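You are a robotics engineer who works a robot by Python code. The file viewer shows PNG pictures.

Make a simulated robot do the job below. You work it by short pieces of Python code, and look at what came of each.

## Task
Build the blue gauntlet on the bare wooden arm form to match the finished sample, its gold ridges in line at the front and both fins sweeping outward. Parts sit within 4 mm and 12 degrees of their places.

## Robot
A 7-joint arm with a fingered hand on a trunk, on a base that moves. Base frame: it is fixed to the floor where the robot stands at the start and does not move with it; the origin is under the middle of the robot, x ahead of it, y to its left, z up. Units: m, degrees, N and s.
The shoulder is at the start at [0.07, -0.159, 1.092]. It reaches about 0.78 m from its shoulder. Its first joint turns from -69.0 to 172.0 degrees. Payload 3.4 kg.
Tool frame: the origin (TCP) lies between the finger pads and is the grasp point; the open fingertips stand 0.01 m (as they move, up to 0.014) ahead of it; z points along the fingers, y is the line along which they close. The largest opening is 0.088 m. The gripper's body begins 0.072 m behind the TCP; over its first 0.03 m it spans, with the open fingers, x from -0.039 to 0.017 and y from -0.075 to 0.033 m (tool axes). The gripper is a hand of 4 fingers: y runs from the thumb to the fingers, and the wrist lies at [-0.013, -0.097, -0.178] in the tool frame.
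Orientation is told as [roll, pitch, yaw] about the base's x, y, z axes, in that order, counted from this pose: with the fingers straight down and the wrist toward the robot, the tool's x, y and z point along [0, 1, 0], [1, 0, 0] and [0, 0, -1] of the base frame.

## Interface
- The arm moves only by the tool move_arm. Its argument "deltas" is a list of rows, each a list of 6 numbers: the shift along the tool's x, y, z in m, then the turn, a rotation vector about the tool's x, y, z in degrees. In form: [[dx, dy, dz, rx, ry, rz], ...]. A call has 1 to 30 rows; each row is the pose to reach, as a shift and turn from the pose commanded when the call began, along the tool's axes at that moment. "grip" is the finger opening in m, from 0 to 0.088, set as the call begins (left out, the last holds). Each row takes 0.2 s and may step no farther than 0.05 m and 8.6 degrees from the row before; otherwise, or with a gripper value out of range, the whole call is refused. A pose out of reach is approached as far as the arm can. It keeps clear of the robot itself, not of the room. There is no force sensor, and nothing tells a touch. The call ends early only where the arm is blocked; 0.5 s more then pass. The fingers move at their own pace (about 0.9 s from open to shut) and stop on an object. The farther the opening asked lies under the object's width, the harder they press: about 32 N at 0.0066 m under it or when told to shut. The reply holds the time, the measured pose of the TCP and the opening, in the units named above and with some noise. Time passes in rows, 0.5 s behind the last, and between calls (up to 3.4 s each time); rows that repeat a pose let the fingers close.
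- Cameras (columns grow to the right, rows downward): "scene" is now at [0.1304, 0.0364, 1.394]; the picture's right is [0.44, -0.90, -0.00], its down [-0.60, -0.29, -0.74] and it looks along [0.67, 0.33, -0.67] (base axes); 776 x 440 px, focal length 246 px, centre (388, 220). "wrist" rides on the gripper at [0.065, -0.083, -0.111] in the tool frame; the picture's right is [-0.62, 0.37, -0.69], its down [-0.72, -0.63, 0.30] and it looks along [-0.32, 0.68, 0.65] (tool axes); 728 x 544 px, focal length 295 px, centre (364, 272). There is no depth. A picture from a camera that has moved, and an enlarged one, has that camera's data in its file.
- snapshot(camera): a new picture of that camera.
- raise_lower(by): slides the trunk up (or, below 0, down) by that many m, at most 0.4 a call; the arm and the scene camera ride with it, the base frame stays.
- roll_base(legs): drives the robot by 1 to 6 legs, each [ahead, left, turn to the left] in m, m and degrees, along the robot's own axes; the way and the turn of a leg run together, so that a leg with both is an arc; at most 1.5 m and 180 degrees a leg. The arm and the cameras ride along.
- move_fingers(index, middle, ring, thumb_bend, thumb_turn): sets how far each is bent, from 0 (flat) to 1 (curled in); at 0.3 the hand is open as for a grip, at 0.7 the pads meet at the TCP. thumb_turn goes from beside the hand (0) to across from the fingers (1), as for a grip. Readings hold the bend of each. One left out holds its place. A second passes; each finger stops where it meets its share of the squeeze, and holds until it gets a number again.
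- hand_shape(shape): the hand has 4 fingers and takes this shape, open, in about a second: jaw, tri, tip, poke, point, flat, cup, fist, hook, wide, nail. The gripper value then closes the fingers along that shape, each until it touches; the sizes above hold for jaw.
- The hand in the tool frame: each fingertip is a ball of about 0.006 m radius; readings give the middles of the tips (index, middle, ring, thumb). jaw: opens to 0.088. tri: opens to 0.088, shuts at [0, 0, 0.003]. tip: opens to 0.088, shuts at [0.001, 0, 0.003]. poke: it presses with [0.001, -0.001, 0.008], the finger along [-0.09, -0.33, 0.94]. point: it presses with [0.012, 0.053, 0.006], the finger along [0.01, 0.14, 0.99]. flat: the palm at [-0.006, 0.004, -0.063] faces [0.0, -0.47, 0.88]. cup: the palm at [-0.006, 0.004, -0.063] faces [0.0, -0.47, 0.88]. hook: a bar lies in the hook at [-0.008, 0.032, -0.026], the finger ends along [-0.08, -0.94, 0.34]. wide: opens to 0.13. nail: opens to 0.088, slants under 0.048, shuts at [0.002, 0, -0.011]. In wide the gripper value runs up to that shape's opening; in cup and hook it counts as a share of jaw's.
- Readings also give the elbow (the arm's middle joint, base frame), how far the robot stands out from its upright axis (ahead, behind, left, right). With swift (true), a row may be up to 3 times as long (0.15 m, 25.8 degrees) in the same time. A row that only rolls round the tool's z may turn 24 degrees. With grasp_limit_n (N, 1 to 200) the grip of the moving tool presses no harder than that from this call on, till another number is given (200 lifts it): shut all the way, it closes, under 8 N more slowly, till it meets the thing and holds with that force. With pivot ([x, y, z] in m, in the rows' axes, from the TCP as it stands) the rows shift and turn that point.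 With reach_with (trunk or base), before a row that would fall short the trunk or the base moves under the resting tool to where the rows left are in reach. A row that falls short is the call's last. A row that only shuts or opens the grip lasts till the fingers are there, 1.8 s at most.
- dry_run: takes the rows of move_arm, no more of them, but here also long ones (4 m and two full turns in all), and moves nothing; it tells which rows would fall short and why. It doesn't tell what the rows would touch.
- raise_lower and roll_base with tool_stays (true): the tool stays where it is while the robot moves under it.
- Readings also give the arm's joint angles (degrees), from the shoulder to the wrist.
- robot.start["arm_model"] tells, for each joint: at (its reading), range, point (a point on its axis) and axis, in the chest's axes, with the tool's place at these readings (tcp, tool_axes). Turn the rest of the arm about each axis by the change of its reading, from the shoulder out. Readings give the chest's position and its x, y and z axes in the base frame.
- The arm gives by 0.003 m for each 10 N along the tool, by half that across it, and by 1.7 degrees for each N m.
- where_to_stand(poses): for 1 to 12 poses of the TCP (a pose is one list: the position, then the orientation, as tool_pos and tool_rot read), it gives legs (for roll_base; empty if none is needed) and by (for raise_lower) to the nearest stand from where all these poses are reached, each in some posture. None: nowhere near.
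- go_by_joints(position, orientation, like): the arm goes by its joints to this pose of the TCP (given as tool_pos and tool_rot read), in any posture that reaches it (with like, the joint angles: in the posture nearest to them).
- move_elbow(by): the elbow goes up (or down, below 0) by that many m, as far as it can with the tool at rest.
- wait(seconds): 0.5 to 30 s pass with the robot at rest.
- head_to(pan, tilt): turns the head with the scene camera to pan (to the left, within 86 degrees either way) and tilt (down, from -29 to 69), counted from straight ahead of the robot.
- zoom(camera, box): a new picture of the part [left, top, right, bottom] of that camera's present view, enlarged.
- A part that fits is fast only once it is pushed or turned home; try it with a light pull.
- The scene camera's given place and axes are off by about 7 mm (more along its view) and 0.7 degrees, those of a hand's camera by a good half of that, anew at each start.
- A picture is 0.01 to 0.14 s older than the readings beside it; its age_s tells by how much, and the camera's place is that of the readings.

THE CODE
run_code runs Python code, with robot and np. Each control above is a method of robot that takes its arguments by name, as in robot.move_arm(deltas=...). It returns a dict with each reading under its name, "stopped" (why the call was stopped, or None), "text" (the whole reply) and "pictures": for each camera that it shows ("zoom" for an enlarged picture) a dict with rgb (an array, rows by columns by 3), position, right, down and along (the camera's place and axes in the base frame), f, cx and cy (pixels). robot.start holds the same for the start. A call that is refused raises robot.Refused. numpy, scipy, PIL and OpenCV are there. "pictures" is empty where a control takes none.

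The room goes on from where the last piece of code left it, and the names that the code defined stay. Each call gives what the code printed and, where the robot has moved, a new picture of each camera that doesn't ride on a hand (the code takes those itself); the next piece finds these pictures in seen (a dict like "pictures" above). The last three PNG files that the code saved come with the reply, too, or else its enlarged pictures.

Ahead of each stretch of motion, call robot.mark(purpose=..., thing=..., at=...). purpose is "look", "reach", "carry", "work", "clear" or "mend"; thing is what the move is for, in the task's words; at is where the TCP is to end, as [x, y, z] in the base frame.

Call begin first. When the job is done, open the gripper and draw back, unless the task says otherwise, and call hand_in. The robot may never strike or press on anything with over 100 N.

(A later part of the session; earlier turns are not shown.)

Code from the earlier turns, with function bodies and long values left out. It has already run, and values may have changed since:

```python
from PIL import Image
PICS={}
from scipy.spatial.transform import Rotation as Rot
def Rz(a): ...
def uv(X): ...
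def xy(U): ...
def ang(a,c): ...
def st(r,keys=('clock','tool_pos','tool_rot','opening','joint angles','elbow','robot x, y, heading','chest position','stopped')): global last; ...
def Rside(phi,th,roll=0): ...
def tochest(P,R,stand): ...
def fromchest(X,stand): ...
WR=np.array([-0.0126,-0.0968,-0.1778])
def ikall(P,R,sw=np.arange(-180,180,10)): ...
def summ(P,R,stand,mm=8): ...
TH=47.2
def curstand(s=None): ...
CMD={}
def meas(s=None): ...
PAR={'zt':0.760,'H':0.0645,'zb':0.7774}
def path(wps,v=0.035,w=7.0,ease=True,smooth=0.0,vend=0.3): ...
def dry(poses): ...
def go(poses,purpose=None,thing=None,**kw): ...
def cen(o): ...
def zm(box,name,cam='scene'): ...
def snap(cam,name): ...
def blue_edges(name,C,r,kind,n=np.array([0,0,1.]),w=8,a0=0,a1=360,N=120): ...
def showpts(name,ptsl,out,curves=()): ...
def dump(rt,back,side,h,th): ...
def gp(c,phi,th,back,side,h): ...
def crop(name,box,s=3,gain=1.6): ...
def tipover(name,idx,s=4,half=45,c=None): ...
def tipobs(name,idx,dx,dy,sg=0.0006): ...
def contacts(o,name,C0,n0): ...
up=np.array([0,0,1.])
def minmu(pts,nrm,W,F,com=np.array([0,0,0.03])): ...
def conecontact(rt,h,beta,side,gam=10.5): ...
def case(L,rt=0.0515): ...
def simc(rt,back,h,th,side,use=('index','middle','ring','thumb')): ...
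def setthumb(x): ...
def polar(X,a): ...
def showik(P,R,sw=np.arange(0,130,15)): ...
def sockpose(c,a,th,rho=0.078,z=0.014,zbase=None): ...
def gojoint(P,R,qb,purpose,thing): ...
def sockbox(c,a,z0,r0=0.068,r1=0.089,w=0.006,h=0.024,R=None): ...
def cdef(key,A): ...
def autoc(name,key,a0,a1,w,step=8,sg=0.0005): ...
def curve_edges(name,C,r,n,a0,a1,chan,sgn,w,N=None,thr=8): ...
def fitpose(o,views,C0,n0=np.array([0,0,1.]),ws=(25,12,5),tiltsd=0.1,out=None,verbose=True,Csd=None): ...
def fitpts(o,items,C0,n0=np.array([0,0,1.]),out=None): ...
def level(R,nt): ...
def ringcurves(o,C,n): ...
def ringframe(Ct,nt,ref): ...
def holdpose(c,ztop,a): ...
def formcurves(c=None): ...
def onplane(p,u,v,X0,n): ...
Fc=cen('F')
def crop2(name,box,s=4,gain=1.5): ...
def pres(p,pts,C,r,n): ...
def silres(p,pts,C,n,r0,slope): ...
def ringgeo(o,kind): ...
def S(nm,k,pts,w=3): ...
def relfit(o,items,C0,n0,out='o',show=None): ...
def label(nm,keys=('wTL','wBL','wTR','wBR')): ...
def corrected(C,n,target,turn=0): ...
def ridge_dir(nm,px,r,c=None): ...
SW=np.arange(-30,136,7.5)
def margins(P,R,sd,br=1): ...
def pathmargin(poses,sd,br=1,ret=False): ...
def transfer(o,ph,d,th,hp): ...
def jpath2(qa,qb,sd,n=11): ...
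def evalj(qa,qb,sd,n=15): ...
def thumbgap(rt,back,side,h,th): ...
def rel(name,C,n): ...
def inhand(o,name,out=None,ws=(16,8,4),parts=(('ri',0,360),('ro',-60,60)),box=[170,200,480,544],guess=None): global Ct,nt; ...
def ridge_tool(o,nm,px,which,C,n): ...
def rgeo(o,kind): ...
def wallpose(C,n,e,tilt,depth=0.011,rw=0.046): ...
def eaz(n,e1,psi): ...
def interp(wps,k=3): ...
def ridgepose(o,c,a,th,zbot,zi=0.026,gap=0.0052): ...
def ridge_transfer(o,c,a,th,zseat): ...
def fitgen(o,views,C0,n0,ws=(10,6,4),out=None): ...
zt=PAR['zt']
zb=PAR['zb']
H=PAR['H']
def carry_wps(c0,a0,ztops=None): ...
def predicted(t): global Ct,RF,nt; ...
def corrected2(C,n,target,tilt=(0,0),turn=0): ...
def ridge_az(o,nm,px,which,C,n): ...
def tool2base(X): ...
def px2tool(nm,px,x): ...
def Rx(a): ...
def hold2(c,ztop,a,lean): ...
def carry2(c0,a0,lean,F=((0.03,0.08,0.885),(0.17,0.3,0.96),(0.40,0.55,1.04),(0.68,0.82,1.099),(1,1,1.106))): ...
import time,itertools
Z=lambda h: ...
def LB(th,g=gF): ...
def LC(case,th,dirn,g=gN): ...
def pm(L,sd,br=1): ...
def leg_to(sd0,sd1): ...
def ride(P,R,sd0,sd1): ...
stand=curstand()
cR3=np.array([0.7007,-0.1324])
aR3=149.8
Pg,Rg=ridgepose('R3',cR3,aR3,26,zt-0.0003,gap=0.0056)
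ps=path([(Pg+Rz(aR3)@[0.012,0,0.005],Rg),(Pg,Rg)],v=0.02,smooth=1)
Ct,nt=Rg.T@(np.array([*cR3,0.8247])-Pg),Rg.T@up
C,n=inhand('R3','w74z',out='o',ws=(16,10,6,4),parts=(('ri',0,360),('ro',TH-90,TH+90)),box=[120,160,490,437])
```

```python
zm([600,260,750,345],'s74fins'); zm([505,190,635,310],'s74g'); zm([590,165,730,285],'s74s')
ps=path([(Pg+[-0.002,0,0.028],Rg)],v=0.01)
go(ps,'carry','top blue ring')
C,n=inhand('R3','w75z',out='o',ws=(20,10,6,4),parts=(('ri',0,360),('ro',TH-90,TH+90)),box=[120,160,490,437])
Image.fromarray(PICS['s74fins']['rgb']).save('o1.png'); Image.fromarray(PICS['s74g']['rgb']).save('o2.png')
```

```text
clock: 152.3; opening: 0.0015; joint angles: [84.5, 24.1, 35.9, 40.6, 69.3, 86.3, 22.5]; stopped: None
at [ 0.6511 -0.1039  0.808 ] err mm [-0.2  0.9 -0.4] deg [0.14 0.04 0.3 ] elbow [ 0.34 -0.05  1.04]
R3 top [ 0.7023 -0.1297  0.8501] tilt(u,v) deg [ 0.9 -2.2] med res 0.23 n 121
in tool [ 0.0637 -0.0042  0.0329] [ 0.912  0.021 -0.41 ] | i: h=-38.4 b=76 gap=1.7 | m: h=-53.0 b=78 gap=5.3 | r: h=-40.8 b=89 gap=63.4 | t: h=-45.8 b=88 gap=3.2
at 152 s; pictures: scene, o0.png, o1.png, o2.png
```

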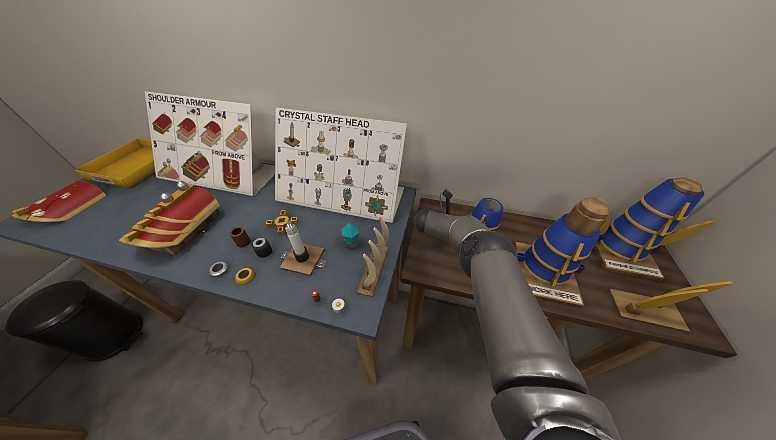

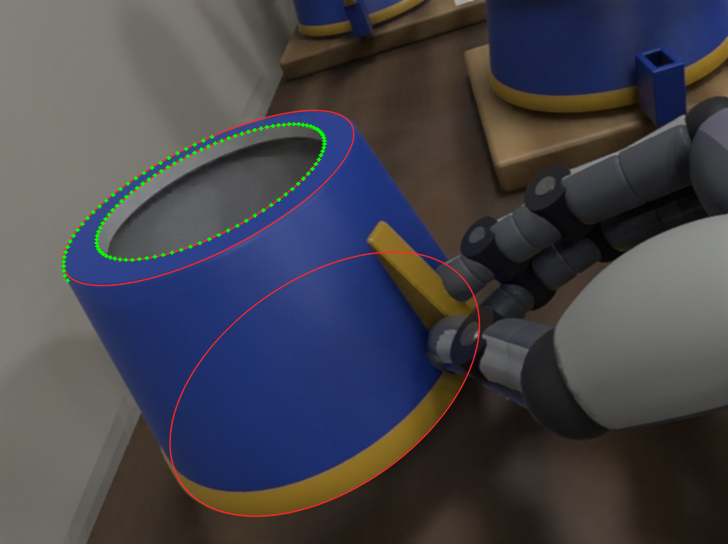

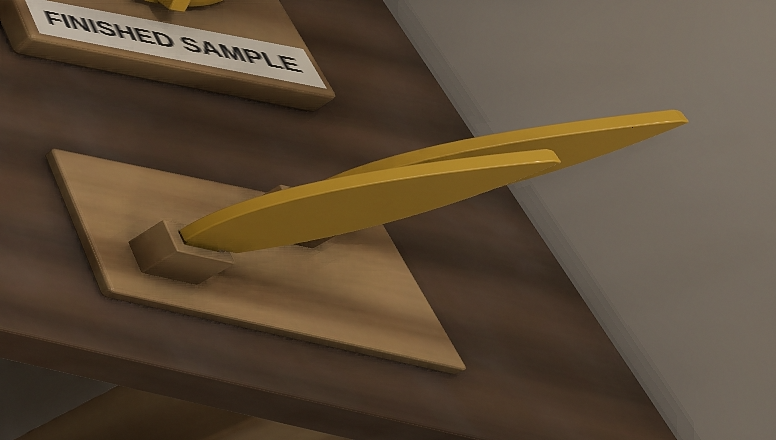

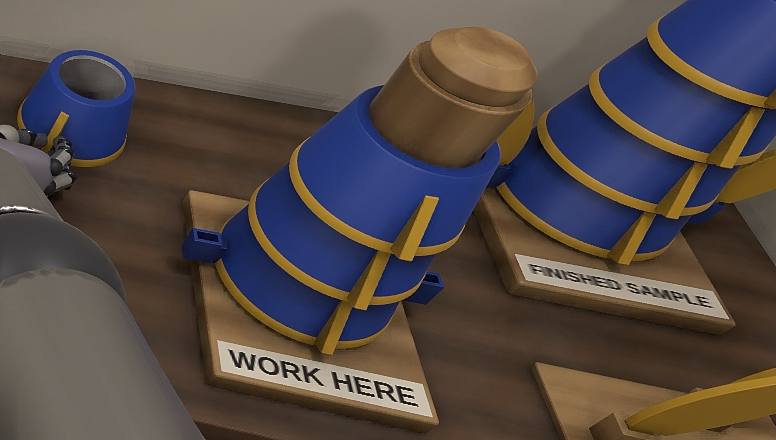

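```python
ref=ridge_tool('R3','w75z',(375,230),'top',C,n); RF=ringframe(Ct,nt,ref)
Cn=CMD['P']+CMD['R']@Ct; a0=ang(CMD['P']+CMD['R']@ref,Cn); print(Cn,a0)
wps=carry2(Cn,a0,-2.3,F=((0.03,0.08,0.90),(0.14,0.28,0.97),(0.33,0.53,1.055),(0.6,0.8,1.102),(0.92,0.97,1.107),(1,1,1.10)))
ps=path(wps,v=0.019,w=3,smooth=1); print(len(ps))
down=[hold2(Fc,z,180,-2) for z in (1.07,1.03,1.0)]
m,seq=pathmargin(ps[::2]+down,stand,ret=True); print(m)
for P,R in ps[6::2]:
    c=P+R@Ct; hh=np.array([P+R@x for x in ([-0.039,0.03,-0.06],[-0.03,0.03,-0.03],[-0.039,-0.02,-0.1],[-0.013,0.012,0.0])]); d=np.maximum(np.hypot(*(hh[:,:2]-Fc[:2]).T)-0.033,hh[:,2]-1.023)
    print(np.linalg.norm(c[:2]-Fc[:2]).round(4),(c[2]-H-zb-PAR['Fz5']).round(4),'hand',d.min().round(3))
r=dry(ps+down)
```

```text
ridge point depth below top 0.016
[ 0.70306438 -0.13003185  0.85125434] 153.00958578128834
23
15.032168432872567
0.1911 -0.1229 hand 0.122
0.1773 -0.0888 hand 0.106
0.1619 -0.0554 hand 0.089
0.1415 -0.0256 hand 0.069
0.1164 -0.0001 hand 0.047
0.0849 0.0146 hand 0.027
0.0492 0.018 hand 0.026
0.015 0.0189 hand 0.027
0.0 0.0121 hand 0.03
26 rows: every row is in reach
fingertips at the last pose, as now bent (base frame): [[0.569, 0.167, 0.961], [0.565, 0.162, 0.947], [0.516, 0.129, 0.959], [0.557, 0.174, 0.954]]
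at 152 s; pictures: scene
```

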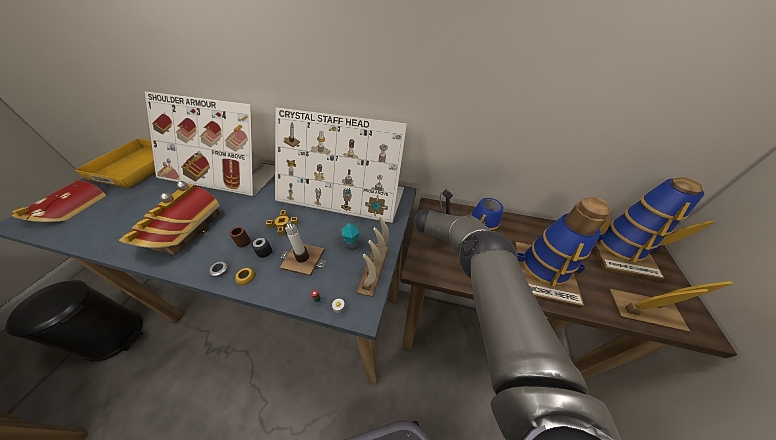

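```python
go(ps,'carry','top blue ring')
C,n=inhand('R3','w76z',out='o',ws=(25,12,6,4),parts=(('ri',0,360),('ro',TH-90,TH+90)),box=[120,160,490,437])
snap('wrist','w76')
```

```text
clock: 157.5; opening: 0.0016; joint angles: [146.7, 121.7, 58.4, 128.9, 10.0, 96.0, -45.6]; stopped: None
at [ 0.5028 -0.2983  1.0558] err mm [-0.8 -1.7  0.3] deg [ 0.12 -0.17 -0.27] elbow [ 0.14 -0.34  0.97]
R3 top [ 0.5584 -0.2994  1.0989] tilt(u,v) deg [ 0.7 -2.6] med res 0.25 n 121
in tool [ 0.0633 -0.0047  0.034 ] [ 0.918  0.023 -0.396] | i: h=-39.5 b=77 gap=1.9 | m: h=-52.9 b=78 gap=5.4 | r: h=-42.0 b=88 gap=64.1 | t: h=-45.8 b=89 gap=3.3
at 158 s; pictures: scene, w76z.png, o0.png, w76.png
```

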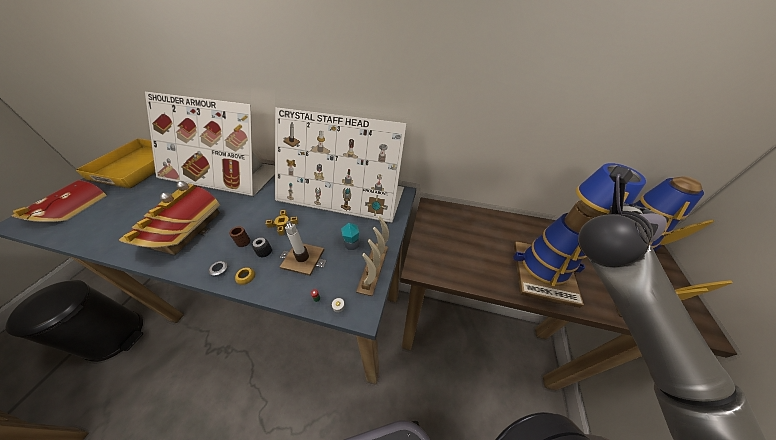

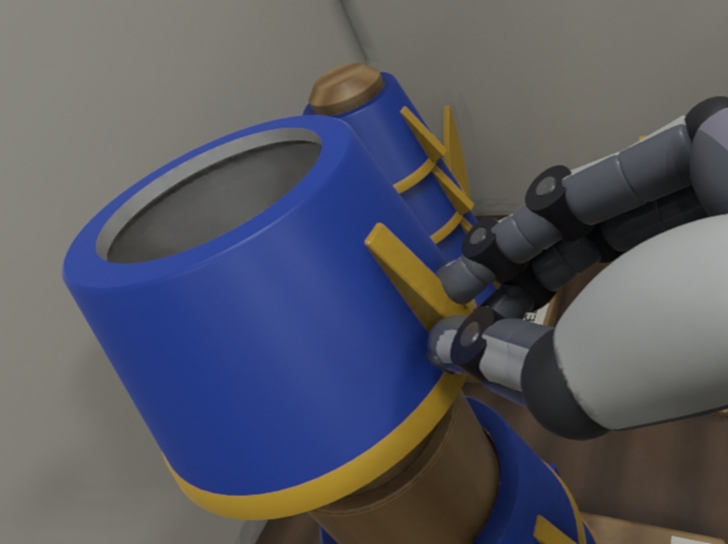

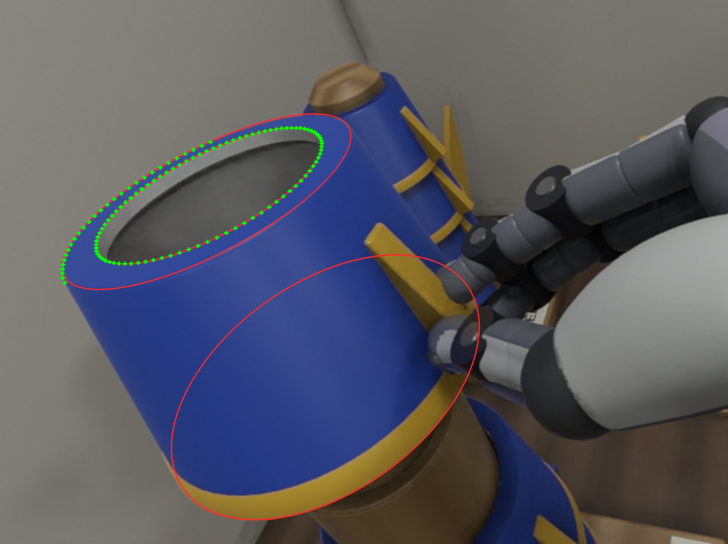

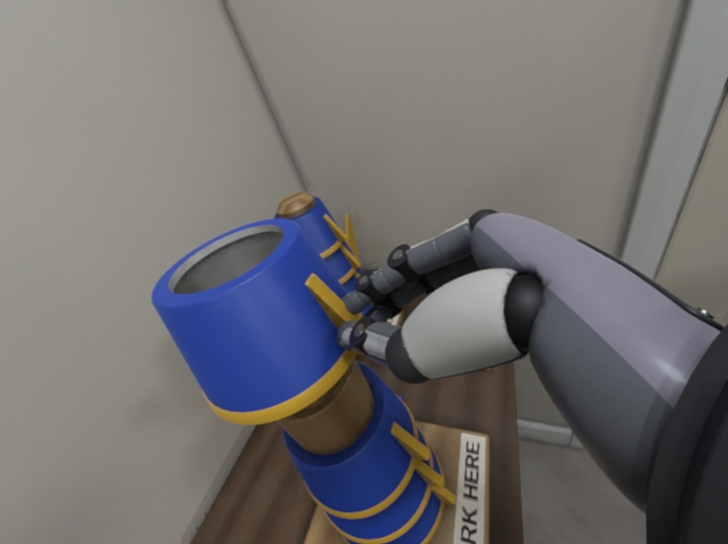

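```python
ref=ridge_tool('R3','w76z',(373,231),'top',C,n); RF=ringframe(Ct,nt,ref)
cc=Fc[:2]+[0.0005,0.001]
ps=path([hold2(cc,1.07,179.5,-2.2),hold2(cc,1.026,179.5,-2.0)],v=0.015,w=2); print(len(ps))
go(ps,'carry','top blue ring')
C,n=inhand('R3','w77z',out='o',ws=(10,6,4),parts=(('ri',0,360),('ro',TH-90,TH+90)),box=[120,160,490,437])
zm([555,165,655,235],'s77z')
```

```text
ridge point depth below top 0.016
7
clock: 160.1; opening: 0.0011; joint angles: [141.1, 127.4, 48.8, 128.5, -0.3, 88.2, -35.3]; stopped: None
at [ 0.5044 -0.297   0.9811] err mm [ 0.6 -1.6 -0.4] deg [ 0.11 -0.12  0.28] elbow [ 0.1  -0.34  0.95]
R3 top [ 0.5598 -0.2958  1.025 ] tilt(u,v) deg [-0.  -0.9] med res 0.2 n 121
in tool [ 0.0633 -0.0062  0.0343] [ 0.919  0.004 -0.395] | i: h=-39.2 b=77 gap=2.4 | m: h=-52.2 b=78 gap=5.4 | r: h=-42.1 b=88 gap=64.3 | t: h=-45.7 b=89 gap=3.5
at 160 s; pictures: scene, w77z.png, o0.png, s77z.png
```

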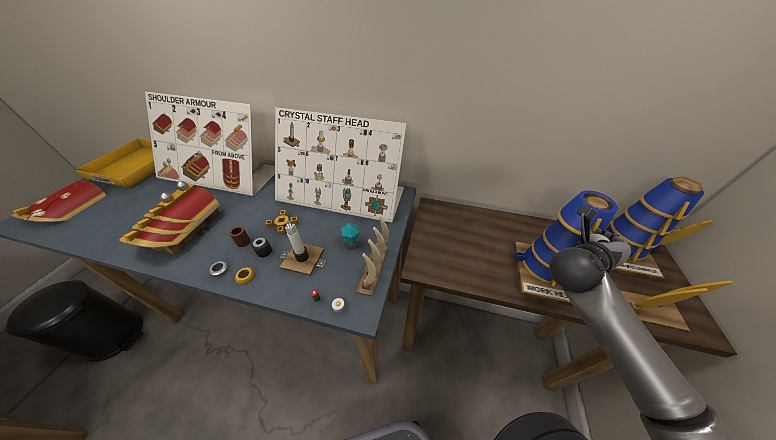

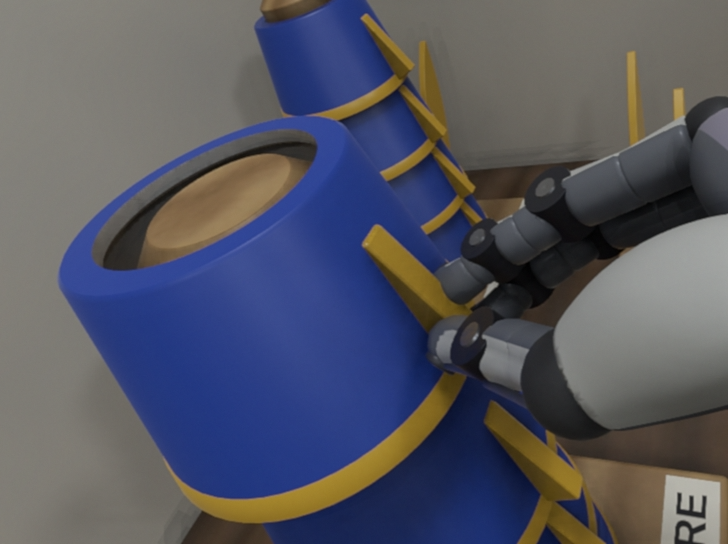

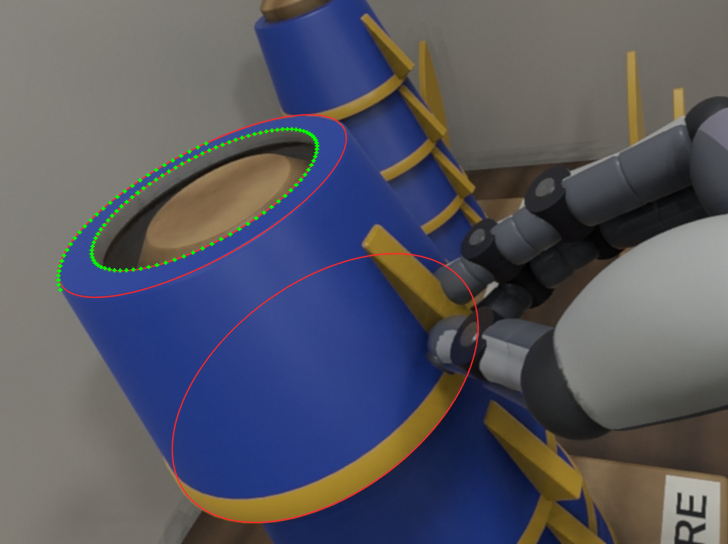

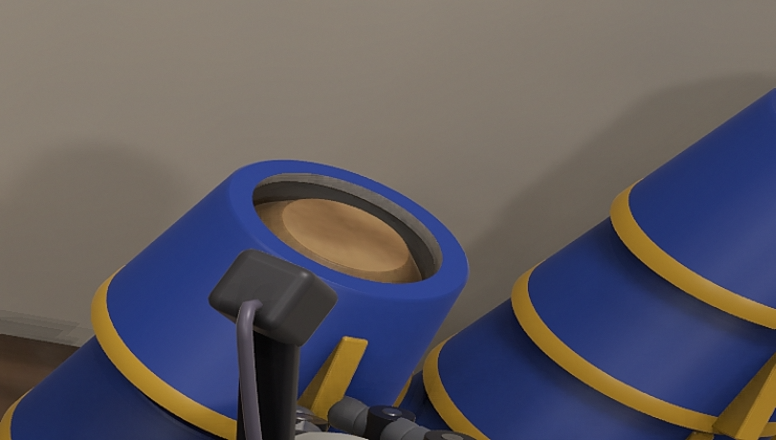

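```python
items=[S('s77z','ri',[(253,200),(262,182),(295,173),(345,180),(395,203),(430,233),(442,260),(432,279),(400,284),(355,277),(305,257),(268,229)]),
S('s77z','ro',[(236,171),(270,160),(320,164),(380,183),(430,213),(462,248),(468,270)]),
S('s77z','sil',[(215,188),(170,226),(125,263)]),S('s77z','sil',[(458,295),(440,325),(425,352)]),
S('s77z',('F',5,5),[(283,222),(289,205),(315,198),(355,206),(392,226),(409,250),(400,268),(370,271),(330,262),(297,243)]),
S('w77z','ri',[(200,160),(150,190),(110,222),(92,252),(105,269),(150,266),(210,240),(270,203),(308,168),(317,143),(295,130),(250,138)]),
S('w77z','ro',[(200,146),(140,178),(90,218),(62,262)]),S('w77z','ro',[(235,130),(290,117),(335,120)]),
S('w77z',('F',5,5),[(148,237),(160,210),(200,178),(250,157),(280,157),(290,172),(275,196)]),
S('w77z','rb',[(172,475),(200,510),(255,522),(320,508),(385,468),(440,410)]),
S('w77z','sil',[(72,310),(112,378),(155,447)]),S('w77z','sil',[(358,142),(395,193),(432,243)])]
C,n=relfit('R3',items,C,n,show=['s77z','w77z'])
```

```text
R3 top [ 0.5595 -0.295   1.026 ] off form mm [ -0.4   1.9 248.1] sd [0.7 0.6 0.4] tilt [ 0.2 -1.4] rms 0.44 max 2.6
at 160 s; pictures: o0.png, o1.png
```

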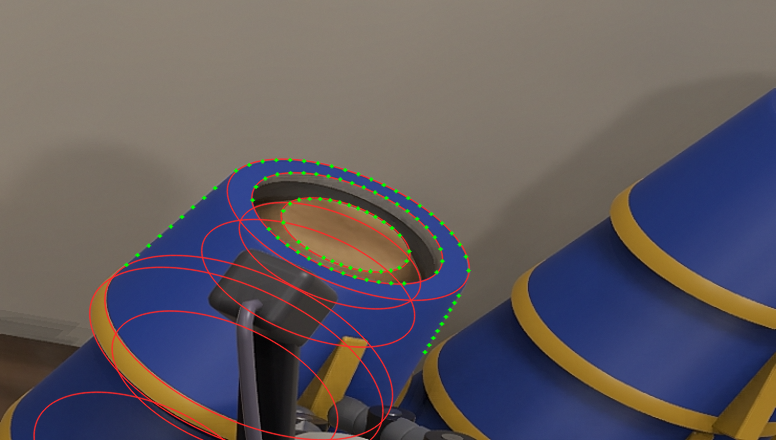

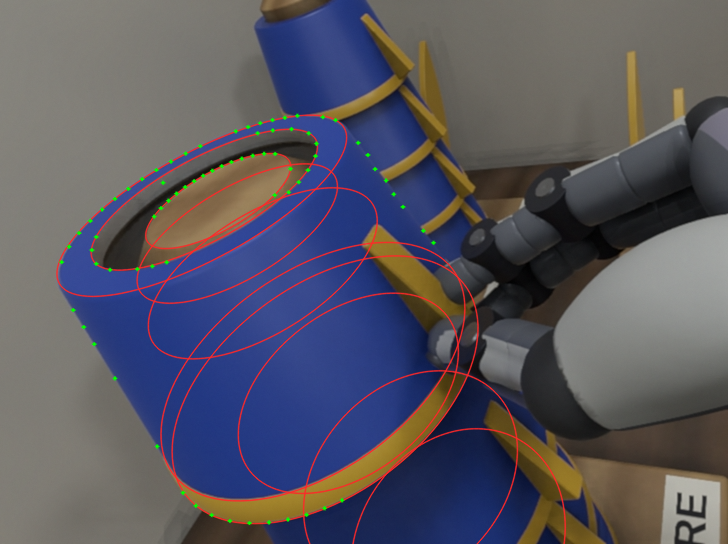

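```python
Xr=ridge_tool('R3','w77z',(371,234),'top',C,n); Cx,nx=rel('w77z',C,n); e=Xr-Cx; e-=nx*(e@nx); e=CMD['R']@e; az=np.degrees(np.arctan2(e[1],e[0]))%360; print('ridge az',az)
print(ridge_az('R3','w77z',(371,234),'top',C,n),ridge_dir('w77z',(489,411),PAR['Raro']+0.0042))
P2,R2=corrected2(C,n,[Fc[0],Fc[1],1.021],tilt=(0,-1.1),turn=179.3-az)
P3,R3_=corrected2(C,n,[Fc[0],Fc[1],1.0048],tilt=(0,-0.6),turn=179.3-az)
ps=path([(P2,R2),(P3,R3_)],v=0.005,w=1.2); print(len(ps))
go(ps,'carry','top blue ring')
C,n=inhand('R3','w78z',out='o',ws=(10,6,4),parts=(('ri',TH+40,TH+300),('ro',TH+20,TH+90),('rb',TH+90,TH+150)),box=[110,150,490,437])
zm([535,175,655,275],'s78z')
```

```text
ridge point depth below top 0.0163
ridge az 179.99648849304236
(np.float64(179.6), np.float64(0.0163)) (np.float64(181.7), np.float64(0.1565))
7
clock: 161.7; opening: 0.001; joint angles: [139.9, 128.0, 45.4, 127.3, -3.9, 86.6, -32.0]; stopped: None
at [ 0.5036 -0.2979  0.9599] err mm [-0.7 -0.8 -0.2] deg [ 0.01 -0.26  0.38] elbow [ 0.1  -0.33  0.95]
R3 top [ 0.5598 -0.2957  1.0063] tilt(u,v) deg [-1.3 -0. ] med res 0.08 n 55
in tool [ 0.064  -0.0069  0.0326] [ 0.911  0.003 -0.411] | i: h=-39.6 b=76 gap=1.9 | m: h=-52.5 b=77 gap=5.1 | r: h=-41.4 b=88 gap=63.9 | t: h=-46.1 b=89 gap=2.9
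at 162 s; pictures: scene, w78z.png, o0.png, s78z.png
```

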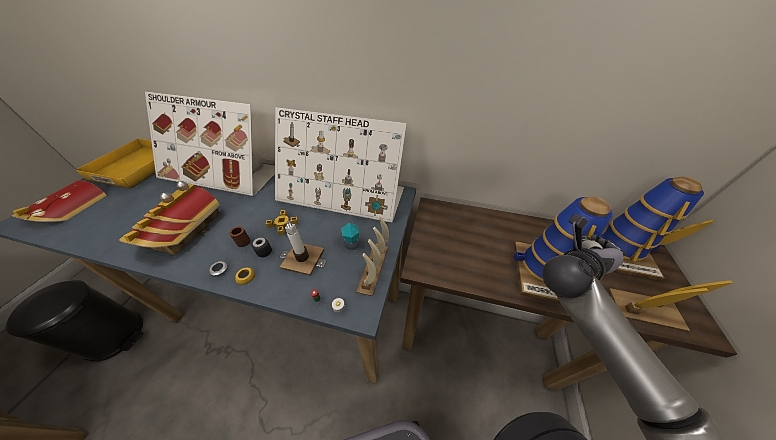

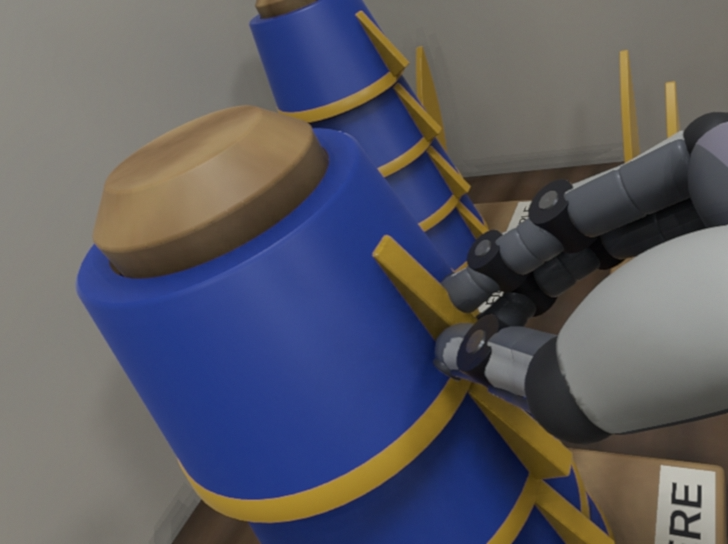

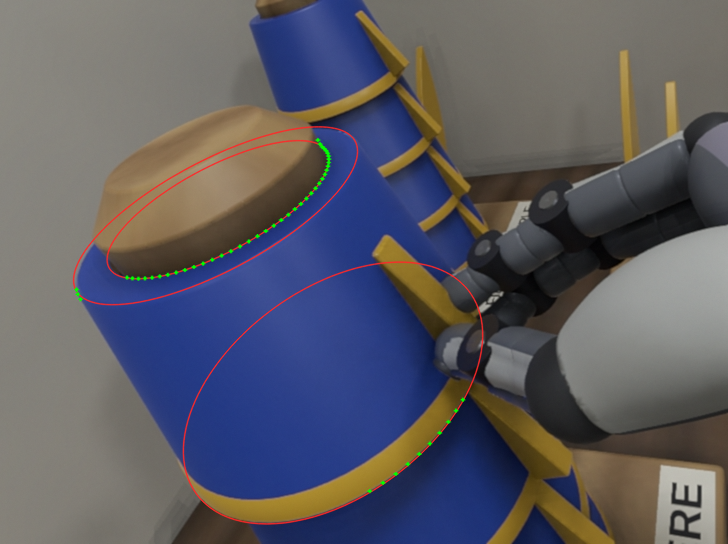

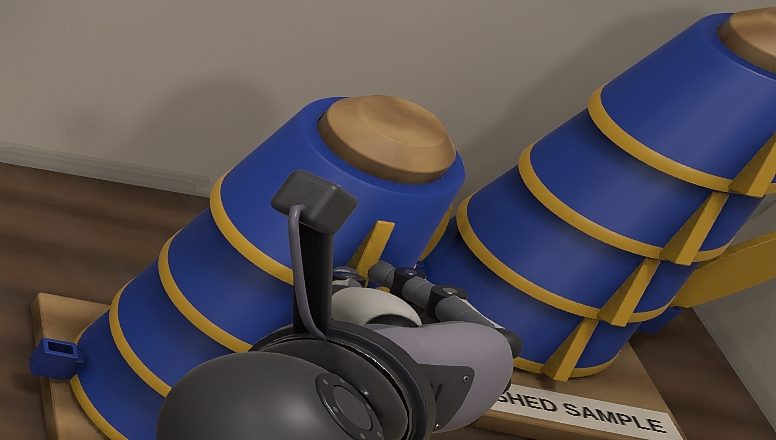

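```python
SAMP=np.array([0.705,-0.54])
HANDS=[([0,0,0],0.012),([-0.005,0.02,-0.03],0.02),([0,-0.025,-0.03],0.014),([0,-0.04,-0.065],0.022),([-0.012,0.0,-0.085],0.03),([-0.012,-0.03,-0.105],0.034),([-0.013,-0.06,-0.14],0.045),([-0.013,-0.097,-0.178],0.05),([0.072,-0.092,-0.12],0.024),([0.035,-0.085,-0.135],0.016)]
def dist_cone(X,c):
    z=np.clip(X[2],0.78,1.022); r=0.066-0.024*(z-0.78)/0.22 if z<1.005 else 0.028
    d=np.hypot(max(np.hypot(*(X[:2]-c[:2]))-r,0),X[2]-z)
    zr=np.clip(X[2],0.785,0.985); rr=0.076-0.022*(zr-0.79)/0.16
    return min(d,np.linalg.norm([max(c[0]-rr-X[0],0,X[0]-c[0]),X[1]-c[1],X[2]-zr]))
FIN2=np.array([(0.007,0.0),(0.010,0.025),(0.004,0.05),(-0.010,0.075),(-0.03,0.098),(-0.055,0.113),(-0.057,0.088),(-0.047,0.055),(-0.031,0.025),(-0.017,0.004),(-0.025,0.06),(-0.04,0.085)])
def finpts(b,s=1): return np.array([[b[0],b[1]+s*a,b[2]+h] for a,h in FIN2])
FARB=np.array([0.512,-0.558,0.789]); NEARB=np.array([0.476,-0.493,0.789])
def clearance(P,R,extra=(),elbow=None,verbose=False):
    best=(9,None)
    S_=[(P+R@np.array(x),r,i) for i,(x,r) in enumerate(HANDS)]
    if elbow is not None:
        W=P+R@WR; S_+=[(W+(elbow-W)*t,0.05,'arm') for t in (0.25,0.5,0.75,1.0)]
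    for X,r,i in S_:
        D={'gaunt':dist_cone(X,Fc),'sample':dist_cone(X,SAMP),'wall':X[1]+0.705,'back':0.79-X[0],'table':np.hypot(max(0.424-X[0],0),max(X[2]-0.78,0))}
        for k,E in enumerate(extra): D['x%d'%k]=np.linalg.norm(E-X,axis=1).min()-0.004
        k=min(D,key=D.get)
        if D[k]-r<best[0]: best=(round(D[k]-r,3),(i,k))
    return best
gN=np.array([0.476,-0.508,0.847]); sL=np.array([Fc[0],Fc[1]+0.081+0.015,0.811+0.058])
def LC2(th,dirn,mid=None):
    R=Rside(-90,th)
    mid=mid or [(0.46,-0.505,0.915),(0.44,-0.485,0.925),(0.42,-0.43,0.925),(0.41,-0.33,0.925),(0.45,-0.22,0.92)]
    return [(gN+Z(0.075),R),(gN,R),(gN+Z(0.045),R)]+[(np.array(m),Rz(dirn*(a))@R) for a,m in zip((20,60,105,145,172),mid)]+[(sL+Z(0.035),Rz(180)@R),(sL,Rz(180)@R)]
for dirn in (1,-1):
    print(dirn,[clearance(P,R,[finpts(FARB)]) for P,R in LC2(100,dirn)])
t=time.time()
for sd in [(0.05,-0.2,5,1.15),(0.05,-0.2,5,1.21),(0.05,-0.14,5,1.21),(0.0,-0.2,20,1.15),(0.05,-0.26,20,1.15),(0.1,-0.14,-10,1.15),(0.05,-0.2,5,1.085)]:
    print(sd,{(dirn,br):round(pathmargin(interp(LC2(100,dirn),3),sd,br)) for dirn in (1,-1) for br in (1,-1)})
print(time.time()-t)
```

```text
1 [(np.float64(0.075), (0, 'x0')), (np.float64(0.039), (2, 'x0')), (np.float64(0.059), (0, 'x0')), (np.float64(0.064), (8, 'sample')), (np.float64(0.077), (7, 'gaunt')), (np.float64(0.027), (8, 'gaunt')), (np.float64(0.072), (1, 'gaunt')), (np.float64(0.049), (1, 'gaunt')), (np.float64(0.026), (4, 'gaunt')), (np.float64(0.022), (4, 'gaunt'))]
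-1 [(np.float64(0.075), (0, 'x0')), (np.float64(0.039), (2, 'x0')), (np.float64(0.059), (0, 'x0')), (np.float64(0.058), (8, 'wall')), (np.float64(0.07), (8, 'wall')), (np.float64(0.11), (1, 'gaunt')), (np.float64(0.063), (1, 'gaunt')), (np.float64(0.053), (1, 'gaunt')), (np.float64(0.026), (4, 'gaunt')), (np.float64(0.022), (4, 'gaunt'))]
(0.05, -0.2, 5, 1.15) {(1, 1): 0, (1, -1): 0, (-1, 1): -9, (-1, -1): -9}
(0.05, -0.2, 5, 1.21) {(1, 1): 4, (1, -1): 4, (-1, 1): -9, (-1, -1): -9}
(0.05, -0.14, 5, 1.21) {(1, 1): 1, (1, -1): 1, (-1, 1): -1, (-1, -1): -9}
(0.0, -0.2, 20, 1.15) {(1, 1): 1, (1, -1): 1, (-1, 1): -9, (-1, -1): -9}
(0.05, -0.26, 20, 1.15) {(1, 1): -9, (1, -1): -9, (-1, 1): -9, (-1, -1): -9}
(0.1, -0.14, -10, 1.15) {(1, 1): -9, (1, -1): -9, (-1, 1): -9, (-1, -1): -9}
(0.05, -0.2, 5, 1.085) {(1, 1): -1, (1, -1): -1, (-1, 1): -9, (-1, -1): -9}
28.056232452392578
at 162 s; pictures: none, as the robot has not moved
```

```python
sd=(0.05,-0.2,5,1.21)
print(SW)
for dirn in (1,-1):
    print('dir',dirn)
    for P,R in interp(LC2(100,dirn)[1:],1):
        print(P.round(3),'wrist',(P+R@WR).round(2),summ(P,R,sd,mm=0))
```

```text
[-30.  -22.5 -15.   -7.5   0.    7.5  15.   22.5  30.   37.5  45.   52.5
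  60.   67.5  75.   82.5  90.   97.5 105.  112.5 120.  127.5 135. ]
dir 1
[ 0.476 -0.508  0.847] wrist [ 0.57 -0.53  1.02]  | q6+ sw [-60, -45, -30, 15, 30, 45, 60, 75, 90, 105] best 45 [ 96.  50.  37.  67. 132.  85.  -0.] m30 | q6- sw [-60, -45, -30, -15, 0, 15, 90, 105] best -30 [ 99.  10. -30.  67.  24. -76. 142.] m30
[ 0.476 -0.508  0.892] wrist [ 0.57 -0.53  1.07]  | q6+ sw [-60, -45, -30, 15, 30, 45, 60, 75, 90] best 45 [107.  51.  30.  73. 133.  87.   1.] m28 | q6- sw [-60, -45, -30, -15, 0, 15, 75, 90] best -30 [106.   8. -32.  73.  23. -78. 141.] m31
[ 0.46  -0.505  0.915] wrist [ 0.56 -0.49  1.09]  | q6+ sw [-60, -45, 0, 15, 30, 45, 60, 75] best 30 [121.  41.  10.  85. 136.  80. -13.] m28 | q6- sw [-60, -45, -30, -15, 0, 15, 30] best -15 [118.  10. -22.  85.  -1. -68. 139.] m33
[ 0.44  -0.485  0.925] wrist [ 0.5  -0.41  1.1 ]  | q6+ sw [-45, -15, 0, 15, 30, 45, 60, 75] best 15 [130.  23.  -0. 106. 126.  62. -30.] m38 | q6- sw [-45, -30, -15, 0, 15, 30, 45, 60, 75] best 0 [129.  11.  -9. 106. -40. -54. 140.] m32
[ 0.42  -0.43   0.925] wrist [ 0.41 -0.33  1.1 ]  | q6+ sw [-15, 0, 15, 30, 45, 60, 75, 90] best 0 [135.   1.  -1. 129. 100.  39. -27.] m15 | q6- sw [-15, 0, 15, 30, 45, 60, 75, 90] best 0 [135.   1.  -1. 129. -80. -39. 153.] m15
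[ 0.41  -0.33   0.925] wrist [ 0.34 -0.26  1.1 ]  | q6+ sw [0, 15, 30, 45, 60, 75, 90] best 0 [139. -13.  14. 140.  68.  39. -12.] m4 | q6- sw [0, 15, 30, 45, 60, 75, 90] best 15 [ 135.    1.   18.  140. -112.  -52.  160.] m4
[ 0.45 -0.22  0.92] wrist [ 0.36 -0.19  1.1 ]  | q6+ sw [0, 15, 30, 45, 60, 75, 90, 105, 120] best 30 [126.   3.  33. 129.  61.  59. -41.] m15 | q6- sw [0, 15, 30, 45, 60, 75, 90, 105, 120] best 30 [ 126.    3.   33.  129. -119.  -59.  139.] m15
[ 0.56  -0.201  0.904] wrist [ 0.46 -0.18  1.08]  | q6+ sw [0, 15, 30, 45, 60, 75, 90, 105, 120] best 60 [102.  23.  52. 106.  50.  66. -79.] m38 | q6- sw [0, 15, 30, 45, 60, 75, 90, 105, 120] best 45 [ 111.   15.   40.  106. -124.  -57.  109.] m38
[ 0.56  -0.201  0.869] wrist [ 0.46 -0.18  1.05]  | q6+ sw [0, 15, 30, 45, 60, 75, 90, 105, 120] best 60 [ 97.  22.  50. 102.  46.  65. -77.] m42 | q6- sw [0, 15, 30, 45, 60, 75, 90, 105] best 45 [ 106.   13.   38.  102. -128.  -56.  112.] m36
dir -1
[ 0.476 -0.508  0.847] wrist [ 0.57 -0.53  1.02]  | q6+ sw [-60, -45, -30, 15, 30, 45, 60, 75, 90, 105] best 45 [ 96.  50.  37.  67. 132.  85.  -0.] m30 | q6- sw [-60, -45, -30, -15, 0, 15, 90, 105] best -30 [ 99.  10. -30.  67.  24. -76. 142.] m30
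[ 0.476 -0.508  0.892] wrist [ 0.57 -0.53  1.07]  | q6+ sw [-60, -45, -30, 15, 30, 45, 60, 75, 90] best 45 [107.  51.  30.  73. 133.  87.   1.] m28 | q6- sw [-60, -45, -30, -15, 0, 15, 75, 90] best -30 [106.   8. -32.  73.  23. -78. 141.] m31
[ 0.46  -0.505  0.915] wrist [ 0.54 -0.56  1.09]  | q6+ sw [-60, -45, -30, -15, 30, 45, 60, 75, 90] best 60 [108.  65.  41.  80. 131.  89.  22.] m26 | q6- sw [-60, -45, -30, -15, 0, 45, 60, 75, 90] best -45 [105.   3. -46.  80.  44. -86. 142.] m26
[ 0.44  -0.485  0.925] wrist [ 0.47 -0.58  1.1 ]  | q6+ sw [-60, -45, -30, -15, 0, 45, 60, 75] best 75 [113.  86.  46.  97. 129.  75.  59.] m35 | q6- sw [-60, -45, -30, 15, 30, 45, 60, 75] best 75 [ 113.   86.   46.   97.  -51.  -75. -121.] m40
[ 0.42  -0.43   0.925] wrist [ 0.38 -0.52  1.1 ]  | q6+ sw [-60, -45, -30, -15, 0, 15, 30, 75, 90, 105, 120, 135] best -30 [126.   5. -39. 125. -90.  66.  -7.] m19 | q6- sw [15, 30, 75, 90, 105, 120, 135] best 75 [ 68. 101.  87. 125. -70. -38. -68.] m19
[ 0.41  -0.33   0.925] wrist [ 0.32 -0.37  1.1 ] 
[ 0.45 -0.22  0.92] wrist [ 0.35 -0.22  1.1 ]  | q6+ sw [0, 15, 30, 45, 60, 75, 90, 105, 120] best 15 [133.  -6.  24. 133.  43.  45. -34.] m11 | q6- sw [0, 15, 30, 45, 60, 75, 90, 105] best 15 [ 133.   -6.   24.  133. -137.  -45.  146.] m11
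[ 0.56  -0.201  0.904] wrist [ 0.46 -0.18  1.08]  | q6+ sw [0, 15, 30, 45, 60, 75, 90, 105, 120] best 60 [102.  23.  52. 106.  50.  66. -79.] m38 | q6- sw [0, 15, 30, 45, 60, 75, 90, 105, 120] best 45 [ 111.   15.   40.  106. -124.  -57.  109.] m38
[ 0.56  -0.201  0.869] wrist [ 0.46 -0.18  1.05]  | q6+ sw [0, 15, 30, 45, 60, 75, 90, 105, 120] best 60 [ 97.  22.  50. 102.  46.  65. -77.] m42 | q6- sw [0, 15, 30, 45, 60, 75, 90, 105] best 45 [ 106.   13.   38.  102. -128.  -56.  112.] m36
at 162 s; pictures: none, as the robot has not moved
```

```python
mid=[(0.465,-0.50,0.915),(0.45,-0.475,0.92),(0.44,-0.42,0.92),(0.435,-0.32,0.92),(0.465,-0.215,0.915)]
LL=interp(LC2(100,1,mid),2); print(min(clearance(P,R,[finpts(FARB)]) for P,R in LL))
gF=np.array([0.512,-0.571,0.847]); sR=np.array([Fc[0],Fc[1]-0.081-0.013,0.869])
Rr=Rside(90,85); LR=[(gF+Z(0.07),Rr),(gF,Rr),(gF+Z(0.06),Rr),(sR+Z(0.04),Rr),(sR,Rr)]; print([clearance(P,R) for P,R in LR])
t=time.time(); res=[]
for sd in itertools.product((-0.05,-0.02,0.01),(-0.13,-0.19,-0.25),(0,10,20),(1.085,1.17)):
    key=[LL[2],LL[12],LL[-1],LR[1],LR[-1]]
    a=[margins(P,R,sd,1)[0].max() for P,R in key]
    res.append((min(a),sd,np.round(a)))
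res.sort(key=lambda x:-x[0]); print(time.time()-t)
for r in res[:14]: print(r, round(pathmargin(LL,r[1])))
```

```text
(np.float64(0.004), (8, 'gaunt'))
[(np.float64(0.056), (7, 'wall')), (np.float64(0.055), (0, 'table')), (np.float64(0.056), (7, 'wall')), (np.float64(0.03), (0, 'gaunt')), (np.float64(0.026), (0, 'gaunt'))]
4.8819420337677
(np.float64(23.69305866927695), (0.01, -0.25, 0, 1.17), array([24., 24., 37., 45., 42.])) 19
(np.float64(21.865933199513478), (-0.02, -0.25, 10, 1.17), array([22., 23., 45., 48., 43.])) 17
(np.float64(20.821019927286798), (-0.05, -0.25, 20, 1.17), array([21., 23., 54., 51., 45.])) 17
(np.float64(18.33689951819514), (-0.02, -0.25, 0, 1.17), array([18., 30., 34., 49., 50.])) 15
(np.float64(18.061108349260664), (0.01, -0.25, 0, 1.085), array([18., 22., 37., 33., 37.])) 13
(np.float64(18.05506450198682), (0.01, -0.19, 0, 1.17), array([21., 18., 45., 50., 43.])) 17
(np.float64(17.906984136319778), (-0.02, -0.19, 10, 1.17), array([18., 18., 50., 52., 45.])) 15
(np.float64(16.938393191482845), (-0.02, -0.25, 10, 1.085), array([17., 21., 45., 37., 38.])) 11
(np.float64(16.764269803649526), (0.01, -0.25, 10, 1.17), array([27., 17., 45., 41., 35.])) 17
(np.float64(16.204635975530522), (-0.02, -0.25, 20, 1.17), array([25., 16., 49., 45., 37.])) 16
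(np.float64(15.942327737190936), (-0.05, -0.25, 20, 1.085), array([16., 21., 52., 43., 40.])) 10
(np.float64(15.904476202920662), (0.01, -0.19, 0, 1.085), array([16., 16., 45., 39., 39.])) 11
(np.float64(15.581562430046006), (-0.05, -0.25, 10, 1.17), array([16., 30., 45., 50., 51.])) 13
(np.float64(15.032080856511627), (-0.05, -0.19, 20, 1.17), array([15., 18., 50., 57., 48.])) 13
at 162 s; pictures: none, as the robot has not moved
```

```python
def LC3(th,g=None,s=None):
    g=gN if g is None else g; s=sL if s is None else s; R=Rside(-90,th)
    mid=[((0.472,-0.507,0.915),20),((0.464,-0.503,0.925),60),((0.452,-0.48,0.93),105),((0.44,-0.39,0.925),143),((0.442,-0.28,0.92),163),((0.49,-0.195,0.915),177)]
    return [(g+Z(0.075),R),(g,R),(g+Z(0.045),R)]+[(np.array(m),Rz(a)@R) for m,a in mid]+[(s+Z(0.035),Rz(180)@R),(s,Rz(180)@R)]
LL=interp(LC3(100),2); print([clearance(P,R,[finpts(FARB)]) for P,R in LL[5:]])
def elbow_minv(L,sd):
    v=[]
    for P,R in L:
        v+=[fromchest(e,sd)[1] for s,q,m,e in ikall(*tochest(P,R,sd),sw=np.arange(0,150,15)) if m>0 and q[0]>20]
    return round(min(v),3) if v else None
t=time.time(); res=[]
for sd in itertools.product((0.0,0.03,0.06,0.09),(-0.06,-0.10,-0.14,-0.18),(-25,-15,-5,5),(1.17,1.21)):
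    key=[LL[2],LL[13],LL[-1],LR[1],LR[-1]]
    a=[margins(P,R,sd,1)[0].max() for P,R in key]
    res.append((min(a),sd,np.round(a)))
res.sort(key=lambda x:-x[0]); print(time.time()-t)
for r in res[:16]: print(r, round(pathmargin(LL,r[1])),elbow_minv([LL[2],LL[6],LL[8],LL[10],LL[12],LR[0],LR[1],LR[-1]],r[1]))
```

```text
[(np.float64(0.065), (8, 'sample')), (np.float64(0.054), (8, 'sample')), (np.float64(0.051), (8, 'sample')), (np.float64(0.083), (8, 'sample')), (np.float64(0.064), (8, 'gaunt')), (np.float64(0.032), (8, 'gaunt')), (np.float64(0.039), (8, 'gaunt')), (np.float64(0.081), (1, 'gaunt')), (np.float64(0.044), (1, 'gaunt')), (np.float64(0.026), (1, 'gaunt')), (np.float64(0.025), (1, 'gaunt')), (np.float64(0.045), (1, 'gaunt')), (np.float64(0.031), (1, 'gaunt')), (np.float64(0.026), (4, 'gaunt')), (np.float64(0.024), (4, 'gaunt')), (np.float64(0.022), (4, 'gaunt'))]
10.543415069580078
(np.float64(17.102333534319982), (0.09, -0.18, -25, 1.21), array([24., 17., 25., 55., 45.])) 17 -0.627
(np.float64(17.01241825454278), (0.06, -0.18, -15, 1.21), array([24., 17., 34., 57., 45.])) 17 -0.625
(np.float64(16.82560421400501), (0.0, -0.18, 5, 1.21), array([21., 17., 49., 57., 47.])) 17 -0.605
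(np.float64(16.82444129663321), (0.03, -0.18, -5, 1.21), array([23., 17., 42., 56., 46.])) 17 -0.617
(np.float64(15.629486246675896), (0.03, -0.18, -15, 1.17), array([16., 21., 32., 51., 50.])) 13 -0.62
(np.float64(15.466520953991619), (0.06, -0.18, -25, 1.17), array([15., 21., 22., 44., 49.])) 14 -0.622
(np.float64(15.350922618899062), (0.03, -0.14, -5, 1.21), array([19., 15., 47., 58., 49.])) 15 -0.578
(np.float64(15.337862825050735), (0.09, -0.14, -25, 1.21), array([19., 15., 32., 48., 48.])) 15 -0.587
(np.float64(15.313833978716247), (0.06, -0.14, -15, 1.21), array([19., 15., 40., 56., 48.])) 15 -0.585
(np.float64(14.280149393352929), (0.09, -0.18, -25, 1.17), array([23., 14., 25., 50., 41.])) 14 -0.628
(np.float64(14.188040875196918), (0.06, -0.18, -15, 1.17), array([23., 14., 34., 49., 41.])) 14 -0.626
(np.float64(14.126747746955388), (0.0, -0.18, -5, 1.17), array([14., 21., 42., 51., 50.])) 12 -0.612
(np.float64(13.996159728854963), (0.0, -0.18, 5, 1.17), array([20., 14., 48., 52., 43.])) 14 -0.606
(np.float64(13.994967934522265), (0.03, -0.18, -5, 1.17), array([22., 14., 42., 49., 42.])) 14 -0.619
(np.float64(13.320136848183978), (0.0, -0.14, 5, 1.21), array([13., 16., 49., 60., 51.])) 13 -0.565
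(np.float64(12.874758742433102), (0.0, -0.14, 5, 1.17), array([16., 13., 45., 54., 46.])) 12 -0.565
at 162 s; pictures: none, as the robot has not moved
```

```python
res=[]
for sd in itertools.product((-0.07,-0.05,-0.03,-0.01),(-0.18,-0.21,-0.24),(20,29),(1.205,)):
    key=[LL[2],LL[13],LL[-1],LR[1],LR[-1]]
    a=[margins(P,R,sd,1)[0].max() for P,R in key]
    res.append((min(a),sd,np.round(a)))
res.sort(key=lambda x:-x[0])
sd0=curstand(); Pw=CMD['P']+[-0.05,0,0.004]
for r in res[:10]:
    P,R=ride(Pw,CMD['R'],sd0,r[1]); print(r, round(pathmargin(LL,r[1])),elbow_minv([LL[2],LL[6],LL[8],LL[10],LL[12],LR[0],LR[1],LR[-1]],r[1]),'hand rides to',P.round(3))
print(last['trunk travel left (down, up)'])
```

```text
(np.float64(20.262218875522194), (-0.05, -0.24, 20, 1.205), array([20., 21., 55., 58., 49.])) 18 -0.634 hand rides to [ 0.423 -0.631  1.085]
(np.float64(17.10621438394999), (-0.05, -0.21, 20, 1.205), array([17., 20., 56., 59., 51.])) 16 -0.605 hand rides to [ 0.423 -0.601  1.085]
(np.float64(16.984778438728767), (-0.03, -0.24, 20, 1.205), array([24., 17., 54., 53., 44.])) 17 -0.639 hand rides to [ 0.443 -0.631  1.085]
(np.float64(16.853346948038876), (-0.07, -0.24, 29, 1.205), array([17., 21., 58., 60., 51.])) 16 -0.614 hand rides to [ 0.459 -0.552  1.085]
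(np.float64(16.22843220441068), (-0.05, -0.24, 29, 1.205), array([23., 16., 52., 57., 45.])) 16 -0.619 hand rides to [ 0.479 -0.552  1.085]
(np.float64(15.274420642818683), (-0.03, -0.21, 20, 1.205), array([23., 15., 50., 58., 45.])) 15 -0.609 hand rides to [ 0.443 -0.601  1.085]
(np.float64(14.981806569327404), (-0.05, -0.21, 29, 1.205), array([20., 15., 49., 59., 47.])) 15 -0.589 hand rides to [ 0.479 -0.522  1.085]
(np.float64(14.431627138840696), (-0.05, -0.18, 29, 1.205), array([15., 14., 47., 60., 50.])) 14 -0.559 hand rides to [ 0.479 -0.492  1.085]
(np.float64(14.248946054396981), (-0.03, -0.18, 20, 1.205), array([20., 14., 48., 62., 47.])) 14 -0.58 hand rides to [ 0.443 -0.571  1.085]
(np.float64(12.852819792992477), (-0.01, -0.24, 20, 1.205), array([27., 13., 49., 49., 39.])) 13 -0.642 hand rides to [ 0.463 -0.631  1.085]
[-0.709, 0.131]
at 162 s; pictures: none, as the robot has not moved
```

```python
P0,R0_=CMD['P'].copy(),CMD['R'].copy()
ps=[(P0,R0_)]*2+path([(P0+[-0.045,0.0,0.004],R0_)],v=0.025); dry(ps)
go(ps,'clear','top blue ring',grip=0.034)
zm([100,100,490,440],'w79z',cam='wrist')
print(curstand(),last['stands out'])
```

```text
4 rows: every row is in reach
fingertips at the last pose, as now bent (base frame): [[0.539, 0.134, 0.97], [0.535, 0.13, 0.956], [0.485, 0.097, 0.966], [0.527, 0.141, 0.963]]
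clock: 164.1; opening: 0.0338; joint angles: [133.8, 136.0, 51.5, 137.1, -4.4, 87.5, -34.7]; stopped: None
at [ 0.4575 -0.2985  0.9656] err mm [-1.8 -1.3  1.5] deg [ 0.01 -0.26  0.38] elbow [ 0.06 -0.33  0.94]
(np.float64(-0.07426815778546415), np.float64(0.015590405355647471), np.float64(28.94301804502149), np.float64(1.0837)) [0.342, 0.259, 0.265, 0.567]
at 164 s; pictures: scene, w79z.png
```

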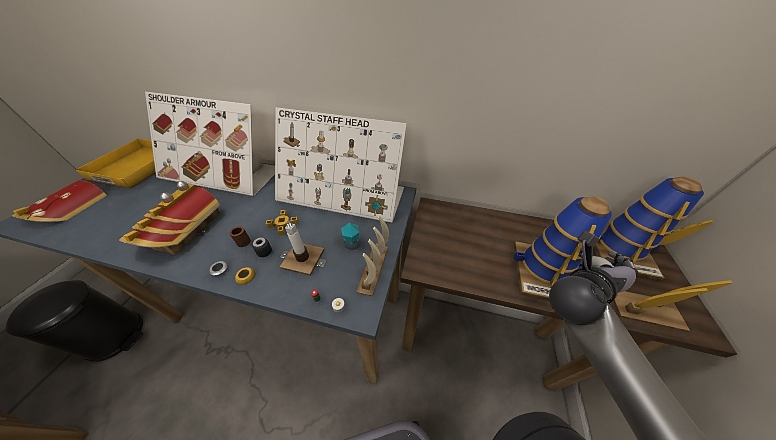

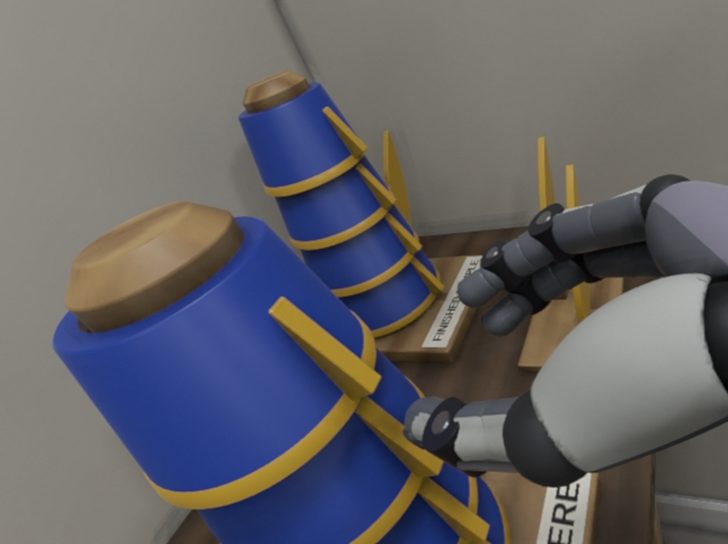

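```python
sd0=curstand(); sd1=(-0.06,-0.225,29,sd0[3]+0.12)
Pe,Re=ride(CMD['P'],CMD['R'],sd0,sd1)
robot.mark(purpose='reach',thing='left fin',at=[round(float(a),4) for a in xy(Pe)])
r=robot.raise_lower(by=0.12); st(r)
leg=leg_to(curstand(),sd1); leg[2]=0.0; print(leg)
r=robot.roll_base(legs=[leg]); st(r)
stand=curstand(); print(stand); CMD['P'],CMD['R']=ride(CMD['P'],CMD['R'],sd0,stand); P,R=meas(); print(P,CMD['P'],np.degrees(Rot.from_matrix(R@CMD['R'].T).as_rotvec()), uv(last['elbow']))
snap('wrist','w80')
```

```text
clock: 166.3; tool_pos: [0.5312, 0.1341, 1.0844]; tool_rot: [66.7, 0.0, -48.0]; opening: 0.0338; joint angles: [133.0, 135.5, 51.5, 136.9, -4.3, 87.5, -33.9]; elbow: [0.2851, -0.1815, 1.0676]; robot x, y, heading: [-0.0617, -0.0445, 75.9]; chest position: [-0.0612, -0.0455, 1.205]; stopped: None
[-0.10265643221645554, -0.21633707584111875, 0.0]
clock: 168.5; tool_pos: [0.7168, -0.0182, 1.0845]; tool_rot: [66.7, 0.0, -48.0]; opening: 0.0338; joint angles: [133.1, 135.5, 51.6, 136.9, -4.2, 87.6, -33.9]; elbow: [0.4677, -0.3333, 1.0674]; robot x, y, heading: [0.1212, -0.1956, 76.0]; chest position: [0.1251, -0.198, 1.2057]; stopped: None
(np.float64(-0.06028040600845384), np.float64(-0.22631898429309014), np.float64(28.93745537030459), np.float64(1.2057))
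[ 0.47366964 -0.5383034   1.0845    ] [ 0.47332713 -0.53912646  1.08610804] [0.13809529 0.0274135  0.28186545] [ 0.07322253 -0.56962324  1.0674    ]
at 168 s; pictures: scene, w80.png
```

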